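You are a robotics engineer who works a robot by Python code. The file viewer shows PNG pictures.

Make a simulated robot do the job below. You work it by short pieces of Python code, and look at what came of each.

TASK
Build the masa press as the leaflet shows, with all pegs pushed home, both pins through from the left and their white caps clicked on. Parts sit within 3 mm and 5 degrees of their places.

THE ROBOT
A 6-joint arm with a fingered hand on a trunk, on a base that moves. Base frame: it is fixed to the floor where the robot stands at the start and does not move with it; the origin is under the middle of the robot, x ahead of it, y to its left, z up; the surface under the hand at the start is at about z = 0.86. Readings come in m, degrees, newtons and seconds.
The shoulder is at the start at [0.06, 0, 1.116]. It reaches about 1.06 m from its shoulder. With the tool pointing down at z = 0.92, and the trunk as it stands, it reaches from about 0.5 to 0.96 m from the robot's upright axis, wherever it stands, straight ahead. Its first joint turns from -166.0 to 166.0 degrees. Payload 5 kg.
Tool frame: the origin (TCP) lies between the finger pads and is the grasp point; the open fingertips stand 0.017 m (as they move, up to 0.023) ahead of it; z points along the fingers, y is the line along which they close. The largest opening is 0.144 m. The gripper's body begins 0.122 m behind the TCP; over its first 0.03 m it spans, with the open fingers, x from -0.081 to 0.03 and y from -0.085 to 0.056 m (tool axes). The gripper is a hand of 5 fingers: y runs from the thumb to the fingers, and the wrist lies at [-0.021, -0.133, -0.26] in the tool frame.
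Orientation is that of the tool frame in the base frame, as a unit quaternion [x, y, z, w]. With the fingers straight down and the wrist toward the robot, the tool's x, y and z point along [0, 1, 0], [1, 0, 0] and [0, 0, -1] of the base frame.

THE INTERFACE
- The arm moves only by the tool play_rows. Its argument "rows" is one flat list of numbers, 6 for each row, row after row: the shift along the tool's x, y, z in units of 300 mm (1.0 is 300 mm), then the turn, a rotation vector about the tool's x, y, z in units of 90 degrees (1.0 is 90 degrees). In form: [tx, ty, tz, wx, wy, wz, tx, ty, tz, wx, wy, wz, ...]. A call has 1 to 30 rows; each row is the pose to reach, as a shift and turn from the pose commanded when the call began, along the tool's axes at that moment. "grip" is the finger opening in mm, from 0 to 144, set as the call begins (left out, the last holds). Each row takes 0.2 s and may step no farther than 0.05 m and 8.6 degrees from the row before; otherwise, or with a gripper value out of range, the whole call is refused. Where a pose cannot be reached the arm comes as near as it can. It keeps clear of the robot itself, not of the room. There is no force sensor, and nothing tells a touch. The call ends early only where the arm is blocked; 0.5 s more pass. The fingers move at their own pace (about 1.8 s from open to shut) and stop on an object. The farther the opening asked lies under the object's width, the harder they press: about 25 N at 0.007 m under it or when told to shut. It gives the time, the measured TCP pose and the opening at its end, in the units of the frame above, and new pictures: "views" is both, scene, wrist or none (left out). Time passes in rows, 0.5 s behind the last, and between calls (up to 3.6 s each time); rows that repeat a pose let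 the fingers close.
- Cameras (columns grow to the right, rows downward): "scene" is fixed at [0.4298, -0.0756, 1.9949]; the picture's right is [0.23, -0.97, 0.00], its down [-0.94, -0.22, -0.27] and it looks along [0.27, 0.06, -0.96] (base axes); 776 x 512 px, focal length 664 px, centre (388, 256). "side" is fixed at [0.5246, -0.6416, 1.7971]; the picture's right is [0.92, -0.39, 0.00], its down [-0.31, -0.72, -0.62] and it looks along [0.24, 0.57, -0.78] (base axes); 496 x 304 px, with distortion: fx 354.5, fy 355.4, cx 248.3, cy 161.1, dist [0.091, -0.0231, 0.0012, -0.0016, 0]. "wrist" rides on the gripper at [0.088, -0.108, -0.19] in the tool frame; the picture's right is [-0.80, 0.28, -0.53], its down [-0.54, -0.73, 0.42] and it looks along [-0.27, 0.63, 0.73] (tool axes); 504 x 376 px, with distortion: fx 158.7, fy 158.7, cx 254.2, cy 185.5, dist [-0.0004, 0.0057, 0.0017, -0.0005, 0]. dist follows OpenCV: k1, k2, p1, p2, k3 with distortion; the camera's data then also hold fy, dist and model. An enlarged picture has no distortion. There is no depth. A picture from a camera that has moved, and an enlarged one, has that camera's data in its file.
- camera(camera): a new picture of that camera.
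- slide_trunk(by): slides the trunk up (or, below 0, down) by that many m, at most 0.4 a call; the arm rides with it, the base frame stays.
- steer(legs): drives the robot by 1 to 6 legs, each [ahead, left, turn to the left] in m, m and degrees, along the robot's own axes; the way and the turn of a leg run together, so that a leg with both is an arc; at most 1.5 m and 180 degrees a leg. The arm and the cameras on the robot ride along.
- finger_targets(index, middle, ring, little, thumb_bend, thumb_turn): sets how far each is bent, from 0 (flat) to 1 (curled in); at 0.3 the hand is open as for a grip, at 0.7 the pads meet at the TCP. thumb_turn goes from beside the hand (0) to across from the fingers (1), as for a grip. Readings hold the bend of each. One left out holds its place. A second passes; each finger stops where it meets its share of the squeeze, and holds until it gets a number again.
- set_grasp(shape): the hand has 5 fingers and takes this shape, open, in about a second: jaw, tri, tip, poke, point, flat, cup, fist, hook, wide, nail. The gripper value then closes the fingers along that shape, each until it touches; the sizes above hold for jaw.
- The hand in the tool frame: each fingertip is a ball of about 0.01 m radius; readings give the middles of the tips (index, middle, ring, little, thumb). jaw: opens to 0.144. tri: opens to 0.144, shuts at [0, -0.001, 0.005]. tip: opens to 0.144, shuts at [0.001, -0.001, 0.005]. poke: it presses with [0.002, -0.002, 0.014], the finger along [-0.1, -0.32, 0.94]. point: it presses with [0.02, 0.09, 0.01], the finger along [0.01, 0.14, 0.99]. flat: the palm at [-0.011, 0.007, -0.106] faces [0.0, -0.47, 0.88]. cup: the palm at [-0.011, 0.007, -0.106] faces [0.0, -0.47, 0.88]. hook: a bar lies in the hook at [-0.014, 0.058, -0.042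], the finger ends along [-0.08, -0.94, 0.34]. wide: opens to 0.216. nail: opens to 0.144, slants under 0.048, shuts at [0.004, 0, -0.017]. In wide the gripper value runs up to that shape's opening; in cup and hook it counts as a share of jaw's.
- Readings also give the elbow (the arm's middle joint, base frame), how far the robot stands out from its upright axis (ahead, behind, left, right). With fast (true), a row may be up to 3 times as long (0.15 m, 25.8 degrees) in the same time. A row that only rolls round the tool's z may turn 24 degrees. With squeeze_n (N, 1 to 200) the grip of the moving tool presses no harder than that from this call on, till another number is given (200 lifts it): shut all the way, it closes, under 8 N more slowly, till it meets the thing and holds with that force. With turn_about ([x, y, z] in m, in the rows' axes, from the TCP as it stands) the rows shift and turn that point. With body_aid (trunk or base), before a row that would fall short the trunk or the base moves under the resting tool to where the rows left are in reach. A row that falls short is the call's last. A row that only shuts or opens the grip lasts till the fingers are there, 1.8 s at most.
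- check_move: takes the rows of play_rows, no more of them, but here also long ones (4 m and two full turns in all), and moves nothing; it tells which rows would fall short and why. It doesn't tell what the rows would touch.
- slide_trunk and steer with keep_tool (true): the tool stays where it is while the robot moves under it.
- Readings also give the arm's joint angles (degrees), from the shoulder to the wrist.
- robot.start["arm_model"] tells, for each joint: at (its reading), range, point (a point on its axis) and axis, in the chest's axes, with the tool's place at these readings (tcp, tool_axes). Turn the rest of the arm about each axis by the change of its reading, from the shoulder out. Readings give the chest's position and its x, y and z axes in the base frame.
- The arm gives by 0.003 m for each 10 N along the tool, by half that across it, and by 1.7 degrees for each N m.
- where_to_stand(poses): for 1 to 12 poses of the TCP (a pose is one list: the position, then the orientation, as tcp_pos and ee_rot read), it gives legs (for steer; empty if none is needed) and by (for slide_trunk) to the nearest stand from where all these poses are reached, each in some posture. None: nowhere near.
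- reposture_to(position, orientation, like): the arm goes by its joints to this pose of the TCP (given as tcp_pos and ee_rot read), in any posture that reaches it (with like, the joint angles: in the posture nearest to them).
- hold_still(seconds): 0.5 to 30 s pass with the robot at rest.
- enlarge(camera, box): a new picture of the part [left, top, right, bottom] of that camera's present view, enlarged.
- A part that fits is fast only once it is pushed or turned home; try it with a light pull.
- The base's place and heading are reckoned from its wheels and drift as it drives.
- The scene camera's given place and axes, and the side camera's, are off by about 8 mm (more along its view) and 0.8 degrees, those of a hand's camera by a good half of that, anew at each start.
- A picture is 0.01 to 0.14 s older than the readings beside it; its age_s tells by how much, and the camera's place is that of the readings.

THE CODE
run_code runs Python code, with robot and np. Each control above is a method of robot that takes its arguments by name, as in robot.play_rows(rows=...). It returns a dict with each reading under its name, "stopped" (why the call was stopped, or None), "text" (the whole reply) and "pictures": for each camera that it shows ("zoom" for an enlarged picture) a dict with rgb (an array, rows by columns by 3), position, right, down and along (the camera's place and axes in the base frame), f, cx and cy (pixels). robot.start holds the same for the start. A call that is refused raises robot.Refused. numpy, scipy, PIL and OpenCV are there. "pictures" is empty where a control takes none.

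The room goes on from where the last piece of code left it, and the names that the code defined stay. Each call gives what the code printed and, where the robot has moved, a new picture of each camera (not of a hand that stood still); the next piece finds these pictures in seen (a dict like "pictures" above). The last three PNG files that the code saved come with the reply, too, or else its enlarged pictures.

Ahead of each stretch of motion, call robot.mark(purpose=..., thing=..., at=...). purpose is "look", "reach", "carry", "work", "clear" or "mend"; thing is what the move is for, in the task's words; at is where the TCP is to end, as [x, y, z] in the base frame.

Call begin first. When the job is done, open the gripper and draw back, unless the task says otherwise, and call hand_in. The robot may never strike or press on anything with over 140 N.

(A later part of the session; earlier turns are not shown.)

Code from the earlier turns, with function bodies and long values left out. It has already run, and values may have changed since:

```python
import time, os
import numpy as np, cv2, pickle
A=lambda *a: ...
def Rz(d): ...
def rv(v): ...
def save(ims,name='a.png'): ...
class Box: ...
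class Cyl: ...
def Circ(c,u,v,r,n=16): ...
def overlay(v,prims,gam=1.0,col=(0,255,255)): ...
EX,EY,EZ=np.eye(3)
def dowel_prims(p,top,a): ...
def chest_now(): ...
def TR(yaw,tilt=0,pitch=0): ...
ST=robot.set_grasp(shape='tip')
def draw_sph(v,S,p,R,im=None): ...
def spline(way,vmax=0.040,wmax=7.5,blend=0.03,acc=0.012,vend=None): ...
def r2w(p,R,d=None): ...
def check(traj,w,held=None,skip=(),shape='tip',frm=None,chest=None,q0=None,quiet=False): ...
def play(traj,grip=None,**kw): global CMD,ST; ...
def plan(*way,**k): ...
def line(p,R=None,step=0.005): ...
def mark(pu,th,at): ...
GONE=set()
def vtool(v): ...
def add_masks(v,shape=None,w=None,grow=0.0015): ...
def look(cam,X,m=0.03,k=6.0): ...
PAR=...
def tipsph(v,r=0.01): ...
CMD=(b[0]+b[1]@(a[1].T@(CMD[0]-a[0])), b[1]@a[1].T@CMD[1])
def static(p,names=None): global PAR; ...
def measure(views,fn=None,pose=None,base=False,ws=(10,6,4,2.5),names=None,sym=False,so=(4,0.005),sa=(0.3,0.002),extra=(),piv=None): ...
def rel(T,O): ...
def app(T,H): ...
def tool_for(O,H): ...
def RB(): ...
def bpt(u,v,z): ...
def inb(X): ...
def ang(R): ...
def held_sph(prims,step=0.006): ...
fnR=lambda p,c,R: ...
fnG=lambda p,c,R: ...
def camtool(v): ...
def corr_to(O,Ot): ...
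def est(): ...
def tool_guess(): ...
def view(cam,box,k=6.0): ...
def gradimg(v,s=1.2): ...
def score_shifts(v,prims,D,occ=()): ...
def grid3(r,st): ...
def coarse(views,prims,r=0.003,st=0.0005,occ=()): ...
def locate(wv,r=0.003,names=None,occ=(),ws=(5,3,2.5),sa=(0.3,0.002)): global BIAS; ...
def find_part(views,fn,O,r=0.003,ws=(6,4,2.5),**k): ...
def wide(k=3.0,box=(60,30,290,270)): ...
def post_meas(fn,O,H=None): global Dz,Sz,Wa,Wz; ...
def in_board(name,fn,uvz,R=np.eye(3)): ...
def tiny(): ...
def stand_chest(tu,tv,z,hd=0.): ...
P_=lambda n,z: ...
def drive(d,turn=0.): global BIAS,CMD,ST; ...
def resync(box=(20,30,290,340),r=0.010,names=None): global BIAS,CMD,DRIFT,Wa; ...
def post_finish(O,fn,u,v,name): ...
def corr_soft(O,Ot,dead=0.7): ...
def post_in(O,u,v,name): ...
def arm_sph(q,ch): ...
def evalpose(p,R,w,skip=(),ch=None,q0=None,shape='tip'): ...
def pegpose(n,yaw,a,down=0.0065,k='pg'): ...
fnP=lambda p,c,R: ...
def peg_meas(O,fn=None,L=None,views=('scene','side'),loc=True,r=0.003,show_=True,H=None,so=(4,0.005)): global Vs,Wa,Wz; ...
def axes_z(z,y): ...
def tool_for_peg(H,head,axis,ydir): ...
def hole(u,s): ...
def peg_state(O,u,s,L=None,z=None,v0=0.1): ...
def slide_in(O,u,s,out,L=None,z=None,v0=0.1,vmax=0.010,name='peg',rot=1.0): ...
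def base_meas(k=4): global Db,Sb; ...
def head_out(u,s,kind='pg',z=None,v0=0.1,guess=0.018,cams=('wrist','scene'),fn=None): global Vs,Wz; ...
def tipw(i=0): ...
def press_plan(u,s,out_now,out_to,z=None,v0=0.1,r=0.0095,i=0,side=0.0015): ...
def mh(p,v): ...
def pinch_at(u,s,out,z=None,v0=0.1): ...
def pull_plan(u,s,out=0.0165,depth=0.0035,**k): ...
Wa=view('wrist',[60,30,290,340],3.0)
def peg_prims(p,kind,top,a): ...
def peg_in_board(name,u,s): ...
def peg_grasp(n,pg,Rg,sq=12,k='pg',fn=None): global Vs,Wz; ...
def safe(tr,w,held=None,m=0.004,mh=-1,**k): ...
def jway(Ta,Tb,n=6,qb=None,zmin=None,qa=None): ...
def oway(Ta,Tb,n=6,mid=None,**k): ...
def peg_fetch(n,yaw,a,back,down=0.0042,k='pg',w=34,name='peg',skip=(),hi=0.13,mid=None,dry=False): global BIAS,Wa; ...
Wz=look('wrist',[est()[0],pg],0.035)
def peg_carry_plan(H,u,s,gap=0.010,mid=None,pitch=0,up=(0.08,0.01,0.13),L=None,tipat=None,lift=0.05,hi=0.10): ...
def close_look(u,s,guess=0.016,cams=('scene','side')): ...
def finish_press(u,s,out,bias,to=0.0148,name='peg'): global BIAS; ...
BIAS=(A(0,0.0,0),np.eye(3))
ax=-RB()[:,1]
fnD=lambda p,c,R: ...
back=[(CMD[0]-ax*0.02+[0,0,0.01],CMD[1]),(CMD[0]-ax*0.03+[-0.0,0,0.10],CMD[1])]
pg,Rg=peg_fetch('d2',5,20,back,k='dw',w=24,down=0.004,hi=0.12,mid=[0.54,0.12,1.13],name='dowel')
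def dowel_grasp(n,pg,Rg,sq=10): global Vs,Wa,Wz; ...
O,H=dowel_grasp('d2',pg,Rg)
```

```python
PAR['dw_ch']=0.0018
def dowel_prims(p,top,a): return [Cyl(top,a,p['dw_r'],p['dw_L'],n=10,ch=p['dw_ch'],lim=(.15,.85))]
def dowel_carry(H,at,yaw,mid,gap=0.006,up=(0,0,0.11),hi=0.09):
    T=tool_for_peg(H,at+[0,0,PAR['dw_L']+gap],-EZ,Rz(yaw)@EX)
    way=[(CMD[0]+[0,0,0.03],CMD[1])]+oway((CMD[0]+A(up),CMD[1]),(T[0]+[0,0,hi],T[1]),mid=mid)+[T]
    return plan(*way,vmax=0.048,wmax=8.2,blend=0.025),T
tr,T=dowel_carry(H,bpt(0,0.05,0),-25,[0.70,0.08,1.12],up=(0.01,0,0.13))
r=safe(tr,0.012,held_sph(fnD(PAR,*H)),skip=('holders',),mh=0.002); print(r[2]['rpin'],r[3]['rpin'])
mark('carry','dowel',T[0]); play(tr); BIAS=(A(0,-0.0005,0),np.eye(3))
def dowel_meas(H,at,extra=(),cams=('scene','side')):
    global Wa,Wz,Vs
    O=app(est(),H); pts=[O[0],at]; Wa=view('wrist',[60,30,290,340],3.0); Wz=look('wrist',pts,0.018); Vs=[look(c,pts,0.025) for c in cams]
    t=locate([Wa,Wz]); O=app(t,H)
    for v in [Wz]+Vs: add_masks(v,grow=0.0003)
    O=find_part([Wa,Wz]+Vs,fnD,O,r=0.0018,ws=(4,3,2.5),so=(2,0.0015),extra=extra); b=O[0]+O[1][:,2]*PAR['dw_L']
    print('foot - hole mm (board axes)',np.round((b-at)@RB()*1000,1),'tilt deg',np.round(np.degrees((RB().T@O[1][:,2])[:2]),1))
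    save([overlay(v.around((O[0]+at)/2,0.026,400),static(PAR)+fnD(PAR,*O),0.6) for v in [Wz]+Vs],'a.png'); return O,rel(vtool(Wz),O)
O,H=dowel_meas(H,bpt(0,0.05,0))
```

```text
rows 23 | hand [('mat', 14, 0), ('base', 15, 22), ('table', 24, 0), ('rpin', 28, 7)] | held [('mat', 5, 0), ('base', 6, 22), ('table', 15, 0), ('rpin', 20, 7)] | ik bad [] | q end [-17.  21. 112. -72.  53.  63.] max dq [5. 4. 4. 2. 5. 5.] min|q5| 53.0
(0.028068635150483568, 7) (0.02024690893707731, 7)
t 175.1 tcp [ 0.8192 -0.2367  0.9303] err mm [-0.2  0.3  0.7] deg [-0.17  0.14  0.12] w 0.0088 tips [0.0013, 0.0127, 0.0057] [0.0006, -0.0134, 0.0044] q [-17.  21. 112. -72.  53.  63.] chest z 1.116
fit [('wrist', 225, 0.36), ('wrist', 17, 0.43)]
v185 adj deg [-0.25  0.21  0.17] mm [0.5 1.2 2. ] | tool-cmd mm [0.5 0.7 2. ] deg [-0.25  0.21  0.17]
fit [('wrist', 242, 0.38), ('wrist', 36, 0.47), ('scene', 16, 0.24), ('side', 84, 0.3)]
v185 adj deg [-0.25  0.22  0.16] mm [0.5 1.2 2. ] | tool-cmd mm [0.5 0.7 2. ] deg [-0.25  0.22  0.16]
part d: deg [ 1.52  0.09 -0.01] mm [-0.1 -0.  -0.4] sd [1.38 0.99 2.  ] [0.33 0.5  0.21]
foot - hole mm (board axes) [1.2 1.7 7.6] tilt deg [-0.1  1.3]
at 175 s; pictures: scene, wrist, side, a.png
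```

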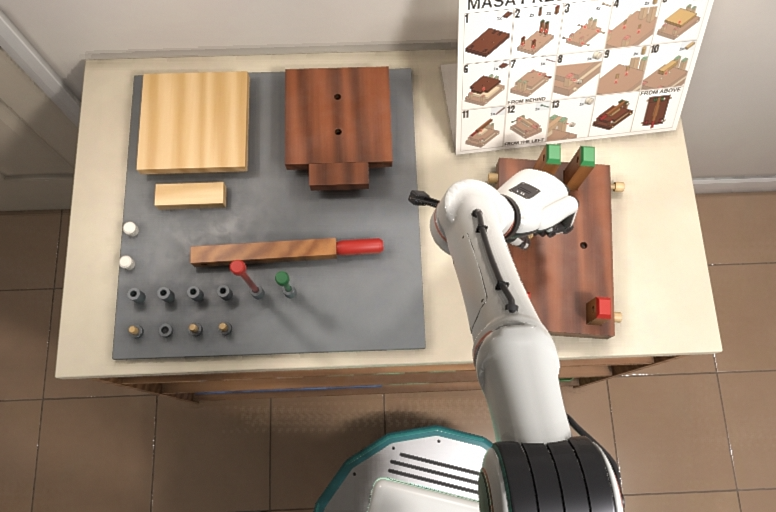

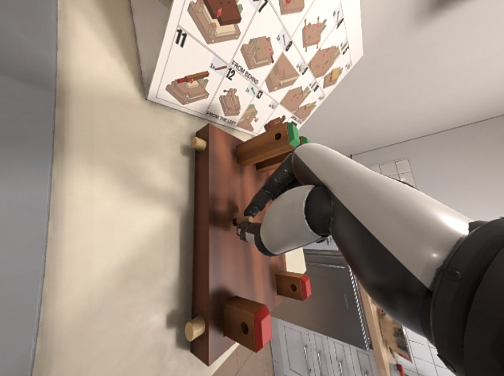

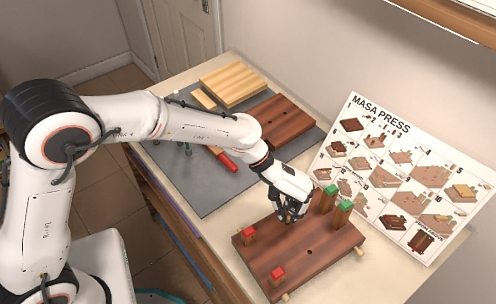

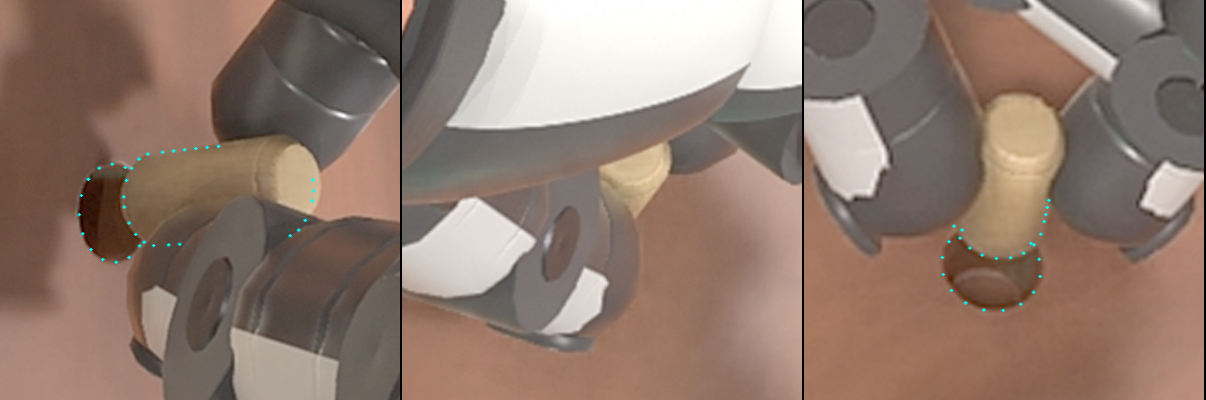

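```python
Vs[1].masks=[]; Wz.masks=Wz.masks[-1:]; at=bpt(0,0.05,0)
O=measure([Wa,Wz,Vs[1]],fnD,O,ws=(4,3,2.5),so=(2,0.0015),extra=('dw_L','dw_ch','dw_r')); b=O[0]+O[1][:,2]*PAR['dw_L']
print(np.round((b-at)@RB()*1000,1),np.round(np.degrees((RB().T@O[1][:,2])[:2]),1))
save([overlay(v.around((O[0]+at)/2,0.024,450),static(PAR)+fnD(PAR,*O),0.6) for v in [Wz,Vs[1]]],'a.png')
```

```text
fit [('wrist', 242, 0.35), ('wrist', 48, 0.46), ('side', 113, 0.4)]
v185 adj deg [-0.25  0.2   0.18] mm [0.5 1.2 2. ] | tool-cmd mm [0.5 0.7 2. ] deg [-0.25  0.2   0.18]
{'dw_L': 0.0272, 'dw_ch': 0.0019, 'dw_r': 0.0056}
part d: deg [0.37 1.58 0.03] mm [ 0.8 -0.2  1.2] sd [0.77 0.57 2.  ] [0.2  0.22 0.97]
[1.2 1.7 6.6] [-1.6  1.9]
at 175 s; pictures: a.png
```

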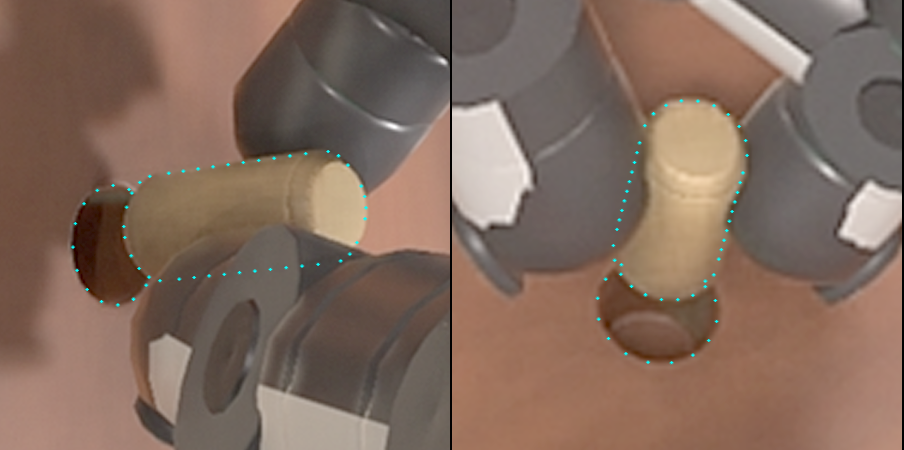

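```python
PAR.update(dw_L=0.026,dw_r=0.0059,dw_ch=0.0019); H=rel(vtool(Wz),(O[0]+O[1][:,2]*0.0005,O[1])); O=app(vtool(Wz),H)
def dowel_in(O,at,depth=0.0062):
    b=O[0]+O[1][:,2]*PAR['dw_L']; p1=CMD[0]+at+[0,0,0.002]-b; p2=p1-[0,0,0.002+depth]
    mark('work','dowel',p2); play(line(p1,step=0.004)+spline([(p1,CMD[1]),(p2,CMD[1])],vmax=0.003,acc=0.003))
dowel_in(O,at); O,H=dowel_meas(H,at,cams=('side',))
```

```text
t 176.3 tcp [ 0.8192 -0.239   0.9191] err mm [ 0.8 -0.1  3. ] deg [-0.17  0.14  0.12] w 0.0109 tips [0.0006, 0.0139, 0.0047] [0.0005, -0.0146, 0.0024] q [-17.  22. 112. -74.  52.  65.] chest z 1.1161
fit [('wrist', 200, 0.36), ('wrist', 13, 0.67)]
v189 adj deg [-0.02 -0.07  0.  ] mm [-0.6 -0.2  1.2] | tool-cmd mm [-0.1  0.5  3.2] deg [-0.26  0.14  0.18]
fit [('wrist', 213, 0.34), ('wrist', 27, 0.29), ('side', 74, 0.47)]
v189 adj deg [-0.01 -0.07  0.01] mm [-0.6 -0.2  1.2] | tool-cmd mm [-0.1  0.5  3.2] deg [-0.26  0.14  0.18]
part d: deg [ 0.67  0.25 -0.01] mm [0.1 0.9 0.9] sd [1.74 0.9  2.  ] [0.27 0.56 0.38]
foot - hole mm (board axes) [-0.4  1.3 -3.2] tilt deg [-1.7  2.6]
at 176 s; pictures: scene, wrist, side, a.png
```

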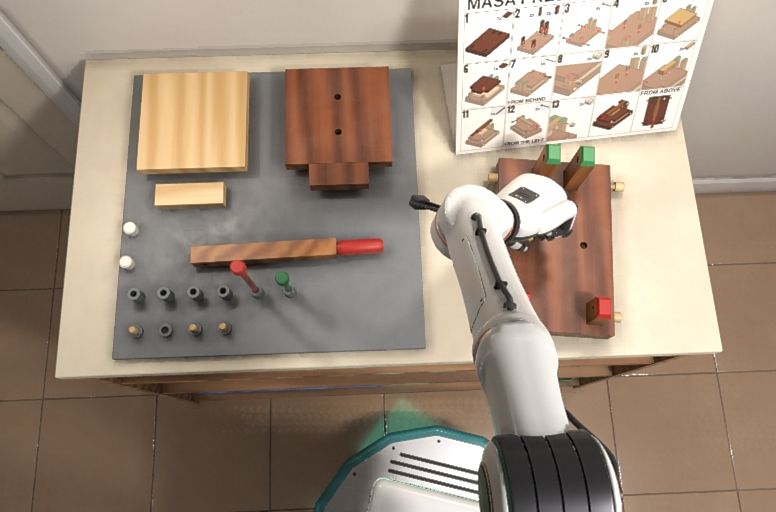

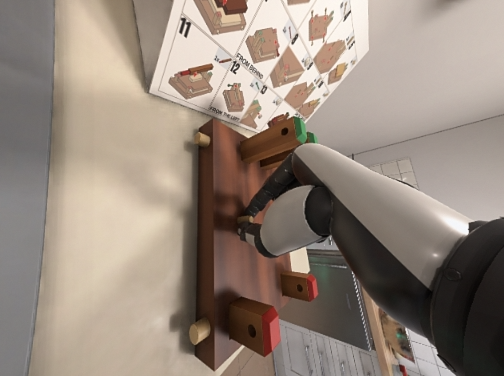

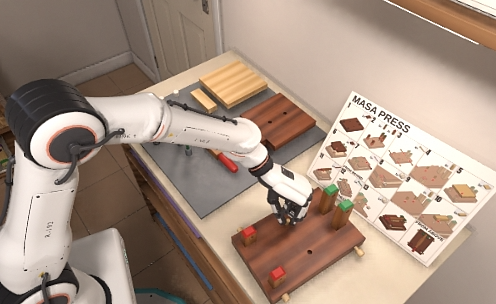

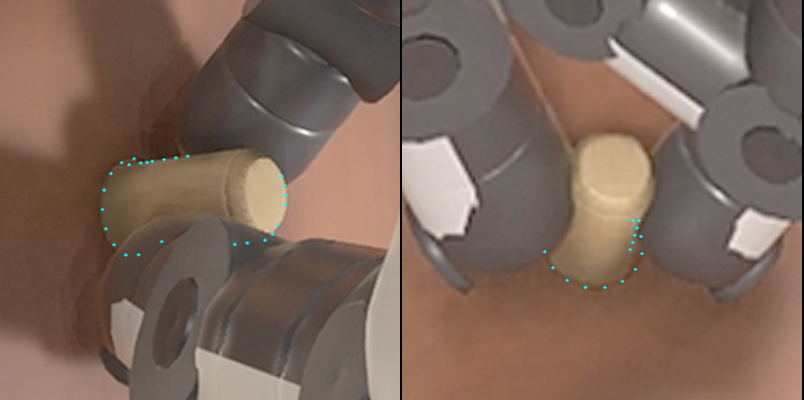

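```python
mark('work','dowel',CMD[0]); play([CMD],grip=20,squeeze_n=200)
def dowel_height(at,cams=('wrist','side'),guess=0.015):
    vs=[look(c,at+[0,0,0.012],0.022) for c in cams]; wv=[v for v in vs if v.cam=='wrist']
    if wv: locate([view('wrist',[60,30,290,340],3.0)]+wv)
    for v in vs: add_masks(v,grow=-0.001)
    R=axes_z(-EZ,EX); D=EZ*np.arange(0.009,0.027,0.0004)[:,None]; occ=static(PAR)
    sc=[sum(score_shifts(v,fnD(PAR,at+d,R),np.zeros((1,3)),occ)[0] for v in vs) for d in D]
    O=measure(vs,fnD,(at+D[np.argmax(sc)],R),ws=(3,2.5),so=(2,0.0006),sa=(0.03,0.0002)); print('top over the hole mm',np.round((O[0]-at)@RB()*1000,1))
    save([overlay(v.around(at+[0,0,0.012],0.026,360),occ+fnD(PAR,*O),0.6) for v in vs],'a.png'); return (O[0]-at)[2]
h=dowel_height(at)
```

```text
t 177.6 tcp [ 0.8185 -0.2379  0.9182] err mm [0.1 1.  2.1] deg [-0.17  0.14  0.12] w 0.0213 tips [0.0009, 0.0168, 0.0043] [0.0004, -0.0193, 0.0033] q [-17.  22. 112. -74.  52.  65.] chest z 1.116
fit [('wrist', 211, 0.36), ('wrist', 20, 0.6)]
v194 adj deg [-0.03 -0.09  0.05] mm [-0.3  0.4 -0.7] | tool-cmd mm [-0.4  0.9  2.5] deg [-0.3   0.04  0.22]
fit [('wrist', 41, 0.59), ('side', 97, 0.38)]
v192 adj deg [ 0.  0. -0.] mm [-0.1  0.2 -0.2] | tool-cmd mm [-0.3  0.7  3. ] deg [-0.26  0.14  0.18]
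part d: deg [ 0.1 -0.1 -0. ] mm [-0.1  0.  -0.1] sd [1.1  0.82 2.  ] [0.28 0.38 0.22]
top over the hole mm [-0.1  0.1 23.7]
at 178 s; pictures: scene, wrist, side, a.png
```

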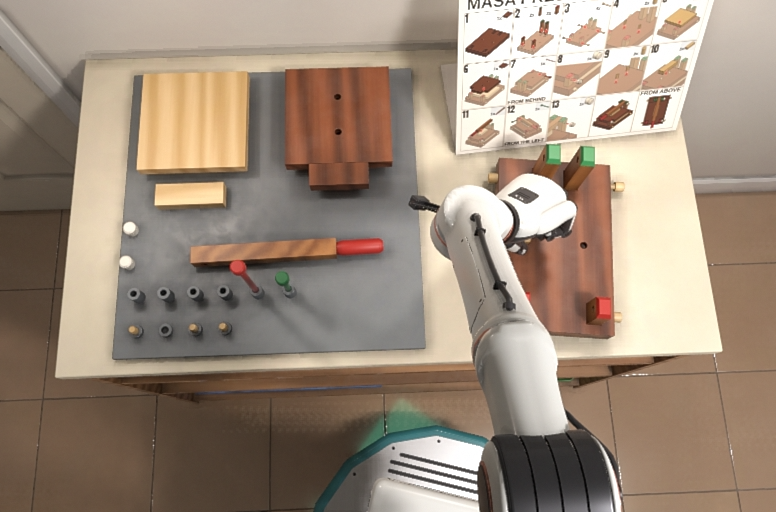

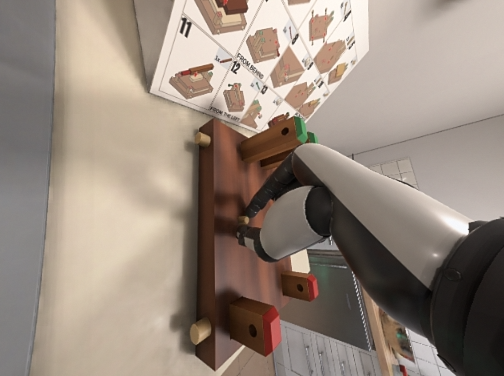

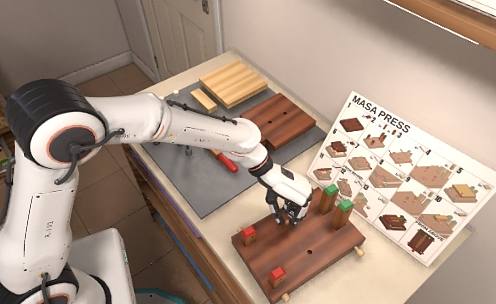

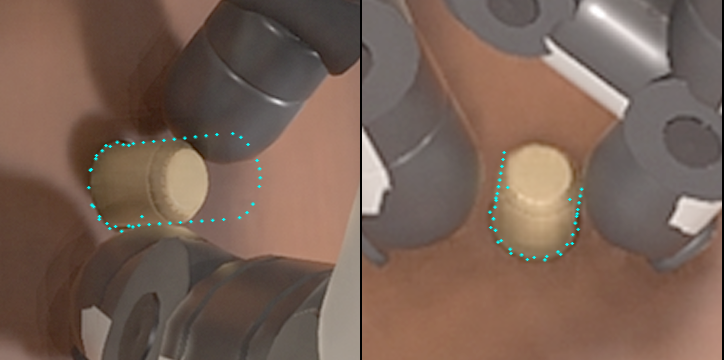

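```python
def dowel_height(at,cams=('wrist','side'),loc=True):
    vs=[look(c,at+[0,0,0.012],0.022) for c in cams]; wv=[v for v in vs if v.cam=='wrist']
    if wv and loc: locate([view('wrist',[60,30,290,340],3.0)]+wv)
    for v in vs: add_masks(v,grow=-0.003)
    R=axes_z(-EZ,EX); D=EZ*np.arange(0.009,0.027,0.0004)[:,None]; occ=static(PAR)
    top=lambda c:[Circ(c,EX,EY,PAR['dw_r']-PAR['dw_ch'],24)]
    sc=sum(score_shifts(v,top(at+D[0]),D-D[0]) for v in vs); print(np.round(sc[::2],0))
    O=measure(vs,fnD,(at+D[np.argmax(sc)],R),ws=(3,2.5),so=(2,0.0006),sa=(0.03,0.0002)); print('top over the hole mm',np.round((O[0]-at)@RB()*1000,1))
    save([overlay(v.around(at+[0,0,0.012],0.026,360),occ+fnD(PAR,*O),0.6) for v in vs],'a.png'); return (O[0]-at)[2]
h=dowel_height(at)
```

```text
fit [('wrist', 212, 0.37), ('wrist', 19, 0.65)]
v197 adj deg [-0.   -0.02  0.02] mm [-0. -0. -0.] | tool-cmd mm [-0.4  0.8  2.5] deg [-0.3   0.03  0.25]
[12. 16. 17. 21. 23. 26. 24. 16. 14. 12.  7.  7.  9.  9.  6.  2. -0.  0. -1. -0.  0.  2.  2.]
fit [('wrist', 36, 0.48), ('side', 89, 0.4)]
v195 adj deg [-0.  0. -0.] mm [-0. -0.  0.] | tool-cmd mm [-0.4  0.8  2.5] deg [-0.3   0.04  0.22]
part d: deg [ 0.63 -0.14 -0.  ] mm [-0.2 -0.1  0.5] sd [1.64 1.12 2.  ] [0.18 0.25 0.22]
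top over the hole mm [-0.2 -0.1 13.1]
at 178 s; pictures: a.png
```

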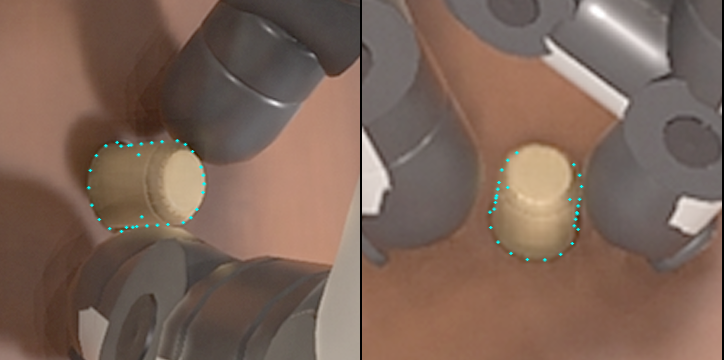

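```python
def press_down(at,h,over=0.004,name='dowel',r=0.0095):
    off=tipw(0)-CMD[0]; a=at+[0,0,h+r]+CMD[1][:,1]*0.001-off
    tr=plan((A(CMD[0][0],CMD[0][1],a[2]+0.008),CMD[1]),(a+[0,0,0.008],CMD[1]),(a+[0,0,0.001],CMD[1]),vmax=0.014,acc=0.006,blend=0.004)
    tr+=spline([tr[-1],(a-[0,0,over],CMD[1])],vmax=0.003,acc=0.003); mark('work',name,tr[-1][0]); play(tr)
BIAS=(A(-0.0003,0.0007,0.0018),np.eye(3)); press_down(at,0.0131,0.005); h=dowel_height(at)
```

```text
t 179.6 tcp [ 0.8071 -0.2318  0.9264] err mm [ 1.5 -1.3  6.5] deg [-0.48 -0.49 -0.02] w 0.0203 tips [0.0005, 0.0191, 0.0048] [-0.0003, -0.0205, 0.0042] q [-18.  20. 114. -74.  53.  66.] chest z 1.1152
fit [('wrist', 247, 0.41), ('wrist', 18, 0.84)]
v200 adj deg [-0.03  0.01  0.23] mm [-1.1  0.7  1.1] | tool-cmd mm [ 0.4 -0.5  7.5] deg [-0.52 -0.47  0.21]
[ 6.  8.  7. 11. 11.  7.  5.  6.  4.  2.  0. -2. -4. -4. -4. -3. -4. -4. -0.  1.  2.  4.  5.]
fit [('wrist', 30, 0.54), ('side', 80, 0.37)]
v198 adj deg [-0.  0. -0.] mm [-0.2 -0.1  0. ] | tool-cmd mm [ 1.3 -1.4  6.5] deg [-0.49 -0.48 -0.02]
part d: deg [ 0.82 -0.61 -0.  ] mm [ 0.7  0.6 -0.2] sd [1.66 1.15 2.  ] [0.2  0.3  0.34]
top over the hole mm [ 0.7  0.5 12. ]
at 180 s; pictures: scene, wrist, side, a.png
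```

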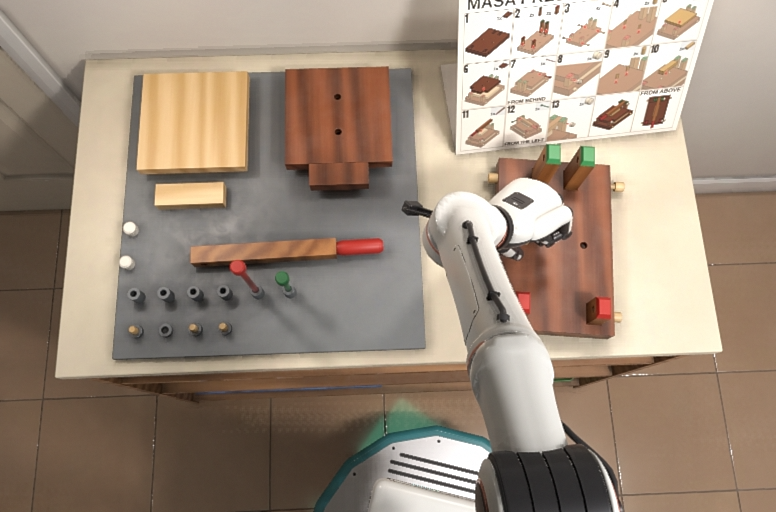

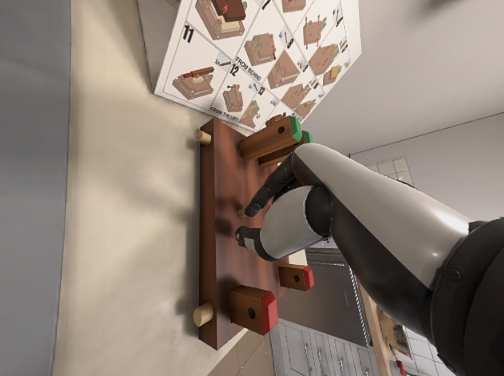

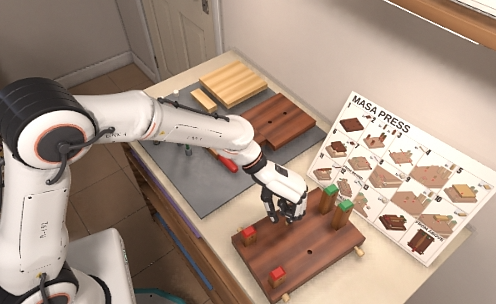

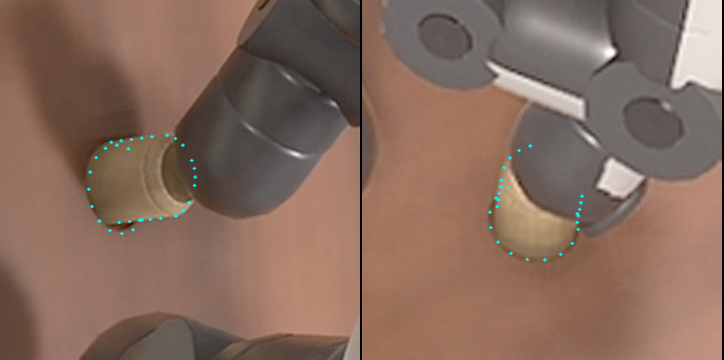

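```python
in_board('dowL',fnD,[0,0.05,0.013],axes_z(-EZ,EX))
back=[(CMD[0]+[0,0,0.03],CMD[1]),(CMD[0]+[-0.01,0.01,0.11],CMD[1])]
pg,Rg=peg_fetch('d1',12,20,back,k='dw',w=24,down=0.0035,hi=0.12,mid=[0.62,0.10,1.14],name='dowel')
dowel_height(bpt(0,0.05,0),cams=('scene','side')); os.rename('a.png','b.png')
O,H=dowel_grasp('d1',pg,Rg)
```

```text
rows 23 | hand [('dowL', -4, 0), ('base', 9, 0), ('d1', 15, 22), ('holders', 20, 22)] | held [] | ik bad [] | q end [-81.  52.  63. -69.  88.  52.] max dq [6. 6. 6. 2. 5. 6.] min|q5| 53.0
t 185.2 tcp [0.5205 0.3815 0.9188] err mm [1.6 1.1 0.3] deg [-0.16  0.14  0.06] w 0.0222 tips [-0.0002, 0.0219, 0.0053] [0.0001, -0.0228, 0.004] q [-80.  51.  64. -69.  87.  52.] chest z 1.1158
fit [('wrist', 355, 0.27)]
v201 adj deg [-0.15  0.11  0.05] mm [1.5 3.2 1.1] | tool-cmd mm [1.5 3.2 1.1] deg [-0.15  0.11  0.05]
[20. 21. 24. 29. 32. 33. 32. 28. 23. 22. 19. 15. 11.  8.  6.  5.  3.  1. -0. -2. -1. -2. -2.]
fit [('scene', 84, 0.67), ('side', 117, 0.32)]
part d: deg [-0.06 -0.18 -0.  ] mm [ 0.2  0.4 -0.5] sd [1.13 1.43 2.  ] [0.2  0.15 0.34]
top over the hole mm [ 0.2  0.4 12.5]
t 186.2 tcp [0.5168 0.3759 0.8942] err mm [-0.6 -1.3 -1.2] deg [-0.16  0.14  0.06] w 0.0222 tips [-0.0002, 0.0219, 0.0053] [0.0001, -0.0228, 0.004] q [-81.  52.  66. -68.  85.  55.] chest z 1.1158
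t 187.5 tcp [0.5173 0.3759 0.8947] err mm [-0.1 -1.3 -0.7] deg [-0.16  0.14  0.06] w 0.0095 tips [0.0025, 0.0128, 0.0057] [-0.0007, -0.0152, 0.0036] q [-80.  52.  66. -68.  85.  55.] chest z 1.1158
fit [('wrist', 258, 0.36), ('wrist', 26, 0.94)]
v204 adj deg [-0.06 -0.04 -0.11] mm [1.3 4.1 0.5] | tool-cmd mm [ 1.2  2.8 -0.2] deg [-0.22  0.1  -0.04]
fit [('wrist', 264, 0.35), ('wrist', 32, 0.47), ('scene', 153, 0.27), ('side', 402, 0.29)]
v204 adj deg [-0.07 -0.01 -0.12] mm [1.3 4.1 0.6] | tool-cmd mm [ 1.1  2.8 -0.1] deg [-0.22  0.12 -0.05]
part d: deg [-0.22 -0.47  0.  ] mm [ 0.9 -0.5  0.2] sd [1.33 1.25 1.5 ] [0.28 0.35 0.29]
axis [0.3401 0.0102 0.9403] tips below the top mm [6.6, 3.2] off axis [2.5, 0.3]
at 187 s; pictures: scene, wrist, side, b.png, a.png
```

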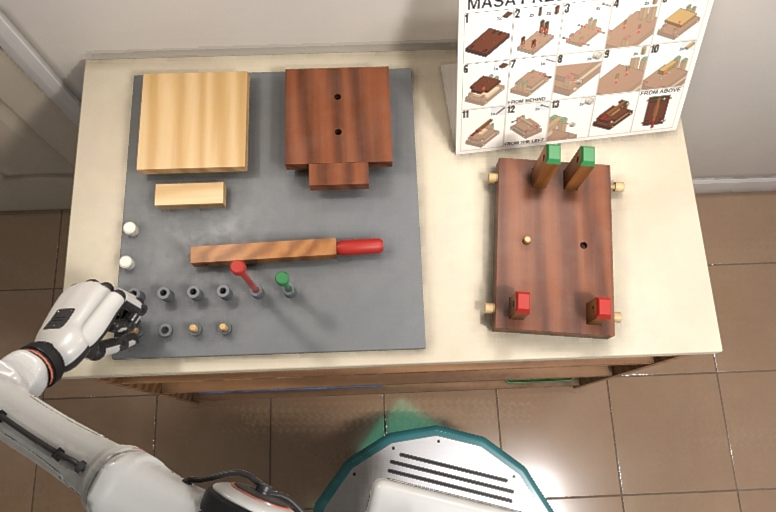

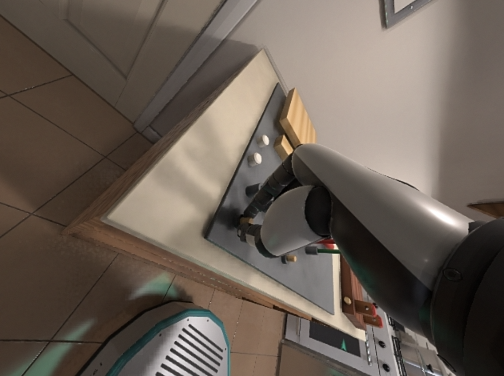

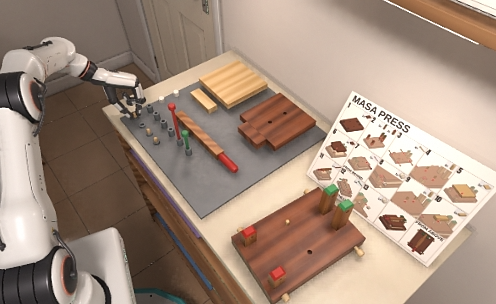

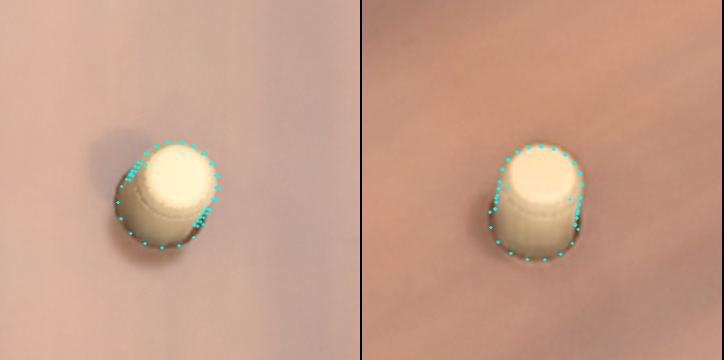

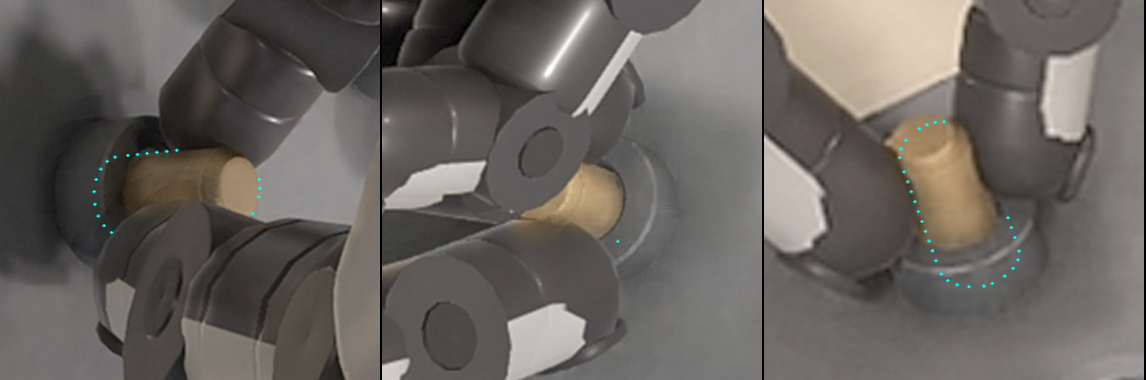

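```python
at=bpt(0,-0.05,0)
tr,T=dowel_carry(H,at+[0,-0.0005,-0.0015],-25,[0.70,0.08,1.13],up=(0.01,0,0.13))
r=safe(tr,0.012,held_sph(fnD(PAR,*H)),skip=('holders',),mh=0.002); print(r[2]['rpin'],r[3]['rpin'])
mark('carry','dowel',T[0]); play(tr); BIAS=(A(0,0.0005,0.0015),np.eye(3))
def dowel_meas(H,at,cams=('side',)):
    global Wa,Wz,Vs
    O=app(est(),H); pts=[O[0],at]; Wa=view('wrist',[60,30,290,340],3.0); Wz=look('wrist',pts,0.018); Vs=[look(c,pts,0.025) for c in cams]
    t=locate([Wa,Wz]); O=app(t,H)
    for v in [Wz]+Vs: add_masks(v,grow=-0.002)
    best=None; occ=static(PAR); D=grid3(0.0016,0.0004); piv=O[0]+O[1][:,2]*0.005
    for a in np.arange(-9,9.1,3):
      for b in np.arange(-9,9.1,3):
        M=rv(np.radians(A(a,b,0))); Oc=(M@(O[0]-piv)+piv,M@O[1]); s=sum(score_shifts(v,fnD(PAR,*Oc),D,occ) for v in [Wz]+Vs)
        if best is None or s.max()>best[0]: best=(s.max(),(Oc[0]+D[s.argmax()],Oc[1]),a,b)
    O=measure([Wa,Wz]+Vs,fnD,best[1],ws=(3,2.5),so=(3,0.0015),piv=piv); b=O[0]+O[1][:,2]*PAR['dw_L']
    print('foot - hole mm (board axes)',np.round((b-at)@RB()*1000,1),'tilt deg',np.round(np.degrees((RB().T@O[1][:,2])[:2]),1))
    save([overlay(v.around((O[0]+at)/2,0.026,400),static(PAR)+fnD(PAR,*O),0.6) for v in [Wz]+Vs],'a.png'); return O,rel(vtool(Wz),O)
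O,H=dowel_meas(H,at)
```

```text
rows 26 | hand [('mat', 14, 0), ('base', 15, 25), ('table', 24, 0), ('postGR', 28, 25)] | held [('mat', 3, 0), ('base', 5, 25), ('table', 13, 0), ('rpin', 34, 8)] | ik bad [] | q end [ -5.  21. 112. -72.  43.  59.] max dq [5. 5. 5. 3. 5. 6.] min|q5| 43.0
(0.04592379826349831, 8) (0.0339489188005372, 8)
t 193.7 tcp [ 0.8364 -0.3354  0.9314] err mm [ 0.5 -1.3  1.4] deg [-0.07  0.05  0.09] w 0.0099 tips [0.0026, 0.012, 0.0045] [0.0003, -0.0149, 0.0043] q [ -5.  20. 112. -72.  44.  58.] chest z 1.115
fit [('wrist', 336, 0.4), ('wrist', 13, 0.37)]
v208 adj deg [-0.19  0.08  0.14] mm [-0.7 -0.4 -0.3] | tool-cmd mm [-0.7  0.1  1.2] deg [-0.19  0.08  0.14]
fit [('wrist', 356, 0.4), ('wrist', 39, 0.2), ('side', 82, 0.5)]
v208 adj deg [-0.2   0.08  0.14] mm [-0.6 -0.4 -0.3] | tool-cmd mm [-0.6  0.1  1.2] deg [-0.2   0.08  0.14]
part d: deg [-1.99 -0.52 -0.04] mm [-0.1  0.6  0.3] sd [0.7  0.69 2.99] [0.13 0.19 0.16]
foot - hole mm (board axes) [-0.3  2.4  6.4] tilt deg [1.  3.7]
at 194 s; pictures: scene, wrist, side, a.png
```

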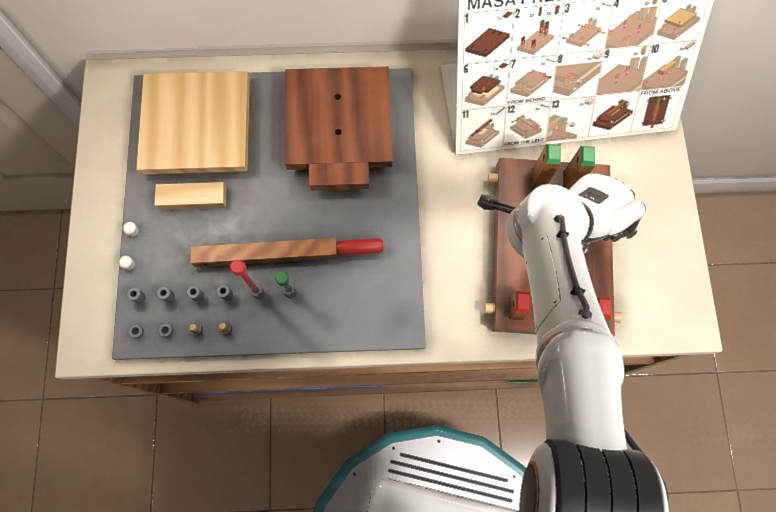

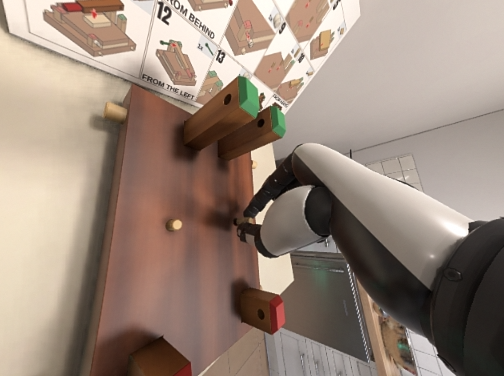

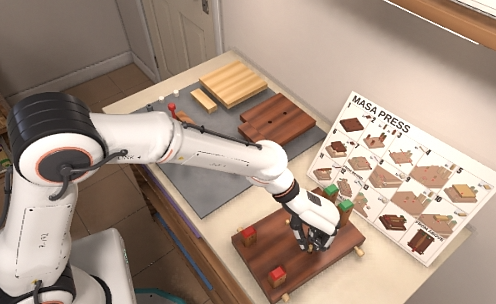

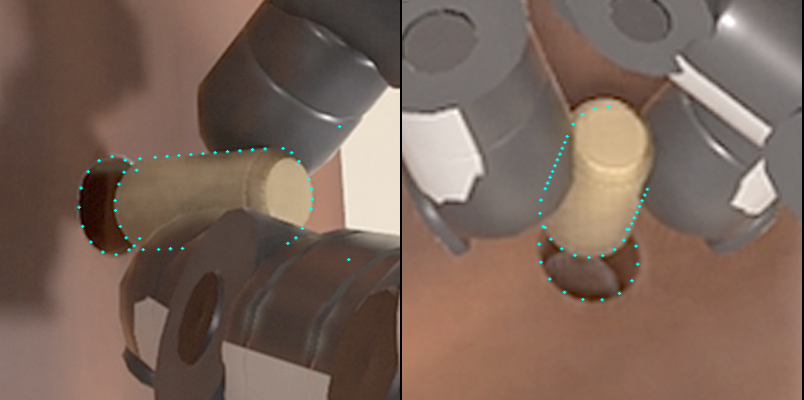

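```python
def dowel_in(O,at,depth=0.0055):
    b=O[0]+O[1][:,2]*PAR['dw_L']; w=np.cross(O[1][:,2],-EZ); M=rv(w) if np.degrees(np.linalg.norm(w))>2 else np.eye(3)
    T1=(M@(CMD[0]-b)+at+[0,0,0.002],M@CMD[1]); T2=(T1[0]-[0,0,0.002+depth],T1[1])
    mark('work','dowel',T2[0]); play(line(*T1,step=0.003)+spline([T1,T2],vmax=0.003,acc=0.003))
dowel_in(O,at); O,H=dowel_meas(H,at); b=O[0]+O[1][:,2]*PAR['dw_L']-at
if b[2]<-0.0025 and np.linalg.norm(b[:2])<0.0018:
    os.rename('a.png','b.png'); play([CMD],grip=20,squeeze_n=200); h=dowel_height(at)
```

```text
t 195.2 tcp [ 0.8369 -0.3355  0.9189] err mm [ 0.2 -0.6  0.8] deg [0.03 0.05 0.23] w 0.0099 tips [0.0026, 0.012, 0.0045] [0.0003, -0.0149, 0.0043] q [ -7.  23. 112. -78.  47.  62.] chest z 1.115
fit [('wrist', 297, 0.44), ('wrist', 10, 0.99)]
v211 adj deg [-0.09 -0.13  0.01] mm [0.5 0.2 0.2] | tool-cmd mm [-0.2  0.3  1.4] deg [-0.28 -0.05  0.15]
fit [('wrist', 305, 0.43), ('wrist', 27, 0.38), ('side', 71, 0.75)]
v211 adj deg [-0.09 -0.12  0.01] mm [0.4 0.2 0.2] | tool-cmd mm [-0.2  0.3  1.3] deg [-0.28 -0.04  0.15]
part d: deg [ 0.32 -2.46  0.13] mm [-0.5  0.3  0.4] sd [1.48 0.88 3.  ] [0.15 0.23 0.21]
foot - hole mm (board axes) [ 0.2 -0.2 -4.9] tilt deg [-0.8 -2.7]
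t 196.7 tcp [ 0.8371 -0.3354  0.9188] err mm [ 0.4 -0.5  0.7] deg [0.03 0.05 0.23] w 0.0211 tips [0.0004, 0.0192, 0.0052] [0.0005, -0.0214, 0.0041] q [ -7.  23. 112. -78.  47.  62.] chest z 1.115
fit [('wrist', 298, 0.4), ('wrist', 16, 0.49)]
v216 adj deg [ 0.02 -0.05  0.04] mm [0.2 0.1 0. ] | tool-cmd mm [-0.   0.4  1.4] deg [-0.26 -0.1   0.18]
[12. 11. 14. 18. 21. 26. 25. 21. 13.  9.  4.  5.  6.  7.  4. -0. -1. -2. -4. -5. -3. -1.  0.]
fit [('wrist', 36, 0.4), ('side', 74, 0.52)]
v214 adj deg [ 0. -0. -0.] mm [-0.  0. -0.] | tool-cmd mm [-0.2  0.3  1.3] deg [-0.28 -0.05  0.14]
part d: deg [-0.3  -0.01 -0.  ] mm [-0.2 -0.6 -0.2] sd [1.56 1.14 2.  ] [0.18 0.21 0.18]
top over the hole mm [-0.3 -0.6 13.2]
at 197 s; pictures: scene, wrist, side, b.png, a.png
```

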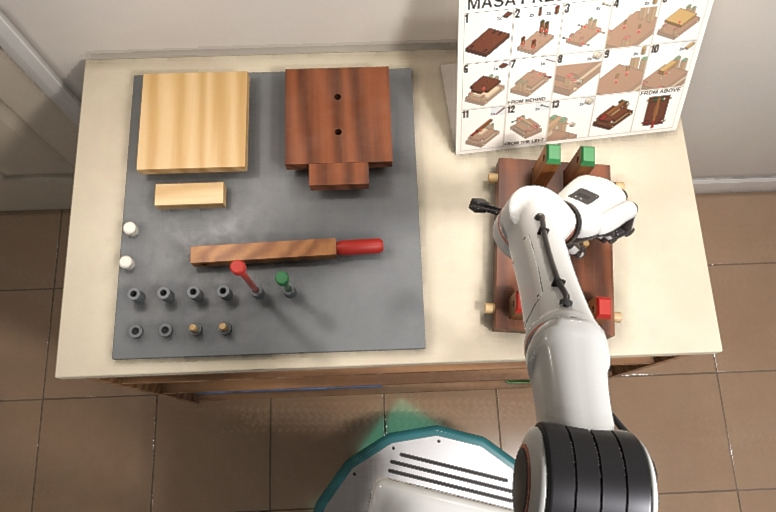

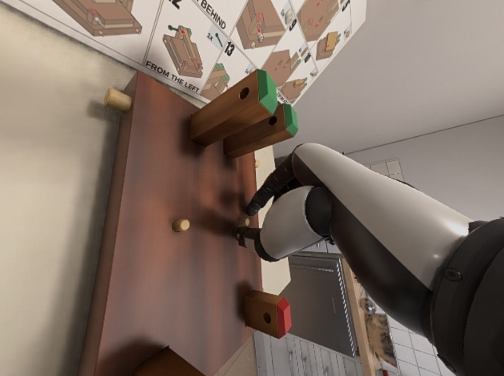

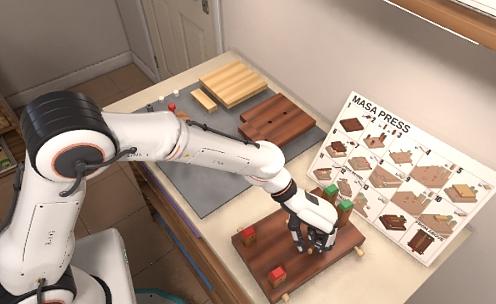

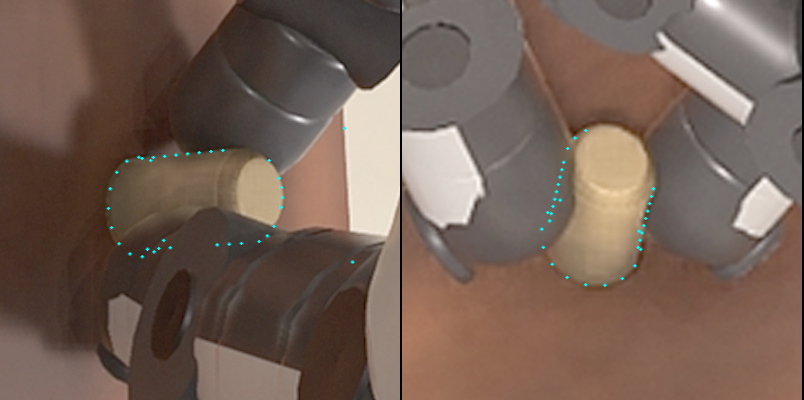

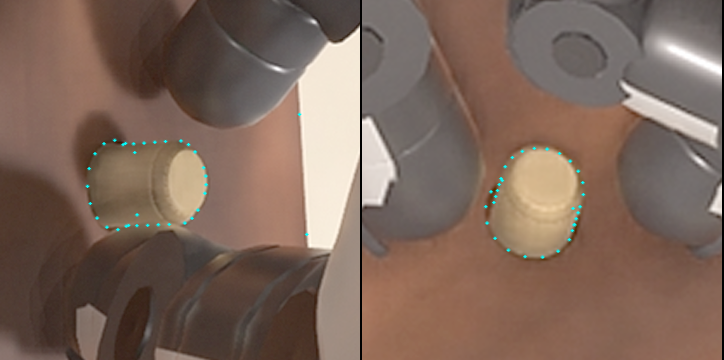

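```python
in_board('dowR',fnD,[0,-0.05,0.013],axes_z(-EZ,EX))
c0=r2w(*chest_now())[0]; dest=Rz(15)@A(0.165,0.05,0); d=dest-c0*[1,1,0]; print(d)
Rp=TR(PAR['lp_yaw']-90,-12); pp_=A(PAR['lp_x'],PAR['lp_y'],PAR['lp_z1']+0.17)
chB=(dest+[0,0,1.115],np.eye(3))
for nm,T in (('lp',(pp_-[0,0,0.19],Rp)),('lp hover',(pp_,Rp)),('dp',(A(0.962,0.134,0.9),Rp)),('place',(bpt(0,0,0),TR(PAR['b_yaw']-90,-12))),('pin',(bpt(-.12,.27,.035),TR(10,45))),('pin2',(bpt(-.12,.09,.035),TR(10,45)))): print(nm,evalpose(*T,0.2,ch=chB,shape='wide'))
T=(pp_-d,Rp); print(T[0])
tr=plan((CMD[0]+[0,0,0.04],CMD[1]),(CMD[0]+[0,0.03,0.16],CMD[1]),T,vmax=0.048,blend=0.04); safe(tr,0.02)
check([(T[0]+d*f,Rp) for f in np.linspace(0,1,12)],0.21,shape='wide',frm=T);
```

```text
[-0.0536  0.3505  0.    ]
lp [-35  59  53 -67  90 100] ok hand lp 0 arm rpin 165
lp hover [-35  54  36 -76 114  75] ok hand wall 104 arm wall 190
dp [-13  49  71 -64  67  99] ok hand dp 1 arm rpin 118
place [ 26  36  92 -61  35  91] ok hand base 6 arm postRL 143
pin [  -3    3  147 -131   40   79] ok hand lev 37 arm rpin 106
pin2 [ 27  11 135  21 -26 -62] ok hand base 32 arm mat 209
[0.9585 0.0385 1.0837]
rows 15 | hand [('dowR', 4, 0), ('base', 8, 0), ('postGR', 25, 0)] | held [] | ik bad [] | q end [-35.  54.  36. -76. 114.  75.] max dq [4. 5. 8. 3. 7. 7.] min|q5| 47.0
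rows 12 | hand [] | held [] | ik bad [(2, np.float64(0.024)), (3, np.float64(0.034)), (4, np.float64(0.05)), (5, np.float64(0.066))] | q end [-55.  61.  27. -66. 113.  97.] max dq [28. 31. 76.  9. 66. 14.] min|q5| 47.0
at 197 s; pictures: none, as the robot has not moved
```

```python
pp_=A(PAR['lp_x'],PAR['lp_y'],PAR['lp_z1']+0.09); T=(pp_-d,Rp)
tr=plan((CMD[0]+[0,0,0.04],CMD[1]),(CMD[0]+[-0.005,0.04,0.13],CMD[1]),(A(0.88,-0.08,1.06),TR(-60,-3)),T,vmax=0.048,blend=0.04); safe(tr,0.02)
check([(T[0]+d*f,Rp) for f in np.linspace(0,1,12)],0.21,shape='wide',frm=T,quiet=True)
mark('reach','light plate',pp_-[0,0,0.11]); play(tr)
ST=robot.set_grasp(shape='wide'); print(ST['fingertips'],ST['bend'],ST['width'])
drive(d); t=resync(box=(20,30,290,376))
Dz=look('side',[t[0]+t[1]@A(0,y,z) for y in(-.13,.13) for z in(0,-.12)],0.03); save(draw_sph(Dz,tipsph(Dz),*t),'a.png')
```

```text
rows 16 | hand [('dowR', 4, 0), ('base', 7, 0), ('postGR', 25, 0)] | held [] | ik bad [] | q end [-35.  54.  47. -70. 101.  88.] max dq [3. 6. 8. 3. 6. 6.] min|q5| 47.0
t 200.4 tcp [0.9601 0.0377 1.0018] err mm [ 1.7 -0.8 -1.9] deg [-0.48  0.35  0.04] w 0.0215 tips [0.0004, 0.0192, 0.0052] [0.0005, -0.0214, 0.0041] q [-35.  54.  46. -71. 102.  87.] chest z 1.1161
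[[0.0068, 0.1152, -0.0234], [-0.0161, 0.108, -0.0188], [-0.0415, 0.1063, -0.0219], [-0.0641, 0.1026, -0.0441], [-0.0025, -0.1181, -0.0207]] [0.15, 0.2, 0.19, 0.09, 0.0, 1.0] 0.2134
None [0.1433, 0.091, -0.0] [ 0.1989 -0.2611 -0.1   ]
chest [ 0.1994 -0.258   1.1161] [0.1463 0.0901 1.1158] [-0.1915  0.0148]
t 203.8 tcp [0.9043 0.3892 1.0022] err mm [-0.1 -0.1 -1.5] deg [-0.36  0.25 -0.05] w 0.2153 tips [0.009, 0.1177, -0.0252] [0.0, -0.1197, -0.023] q [-35.  54.  46. -70. 102.  87.] chest z 1.1158
best (np.float64(107.73436953050759), np.float64(2.220446049250313e-16), array([-0.   , -0.001, -0.001]))
fit [('wrist', 185, 0.18)]
v217 adj deg [-0.54  0.23  0.01] mm [ 0.   1.8 -1.3] | tool-cmd mm [ 0.   1.8 -1.3] deg [-0.54  0.23  0.01]
drift -0.014926685557106332 [-0.2345  0.4021]
at 204 s; pictures: scene, wrist, side, a.png
```

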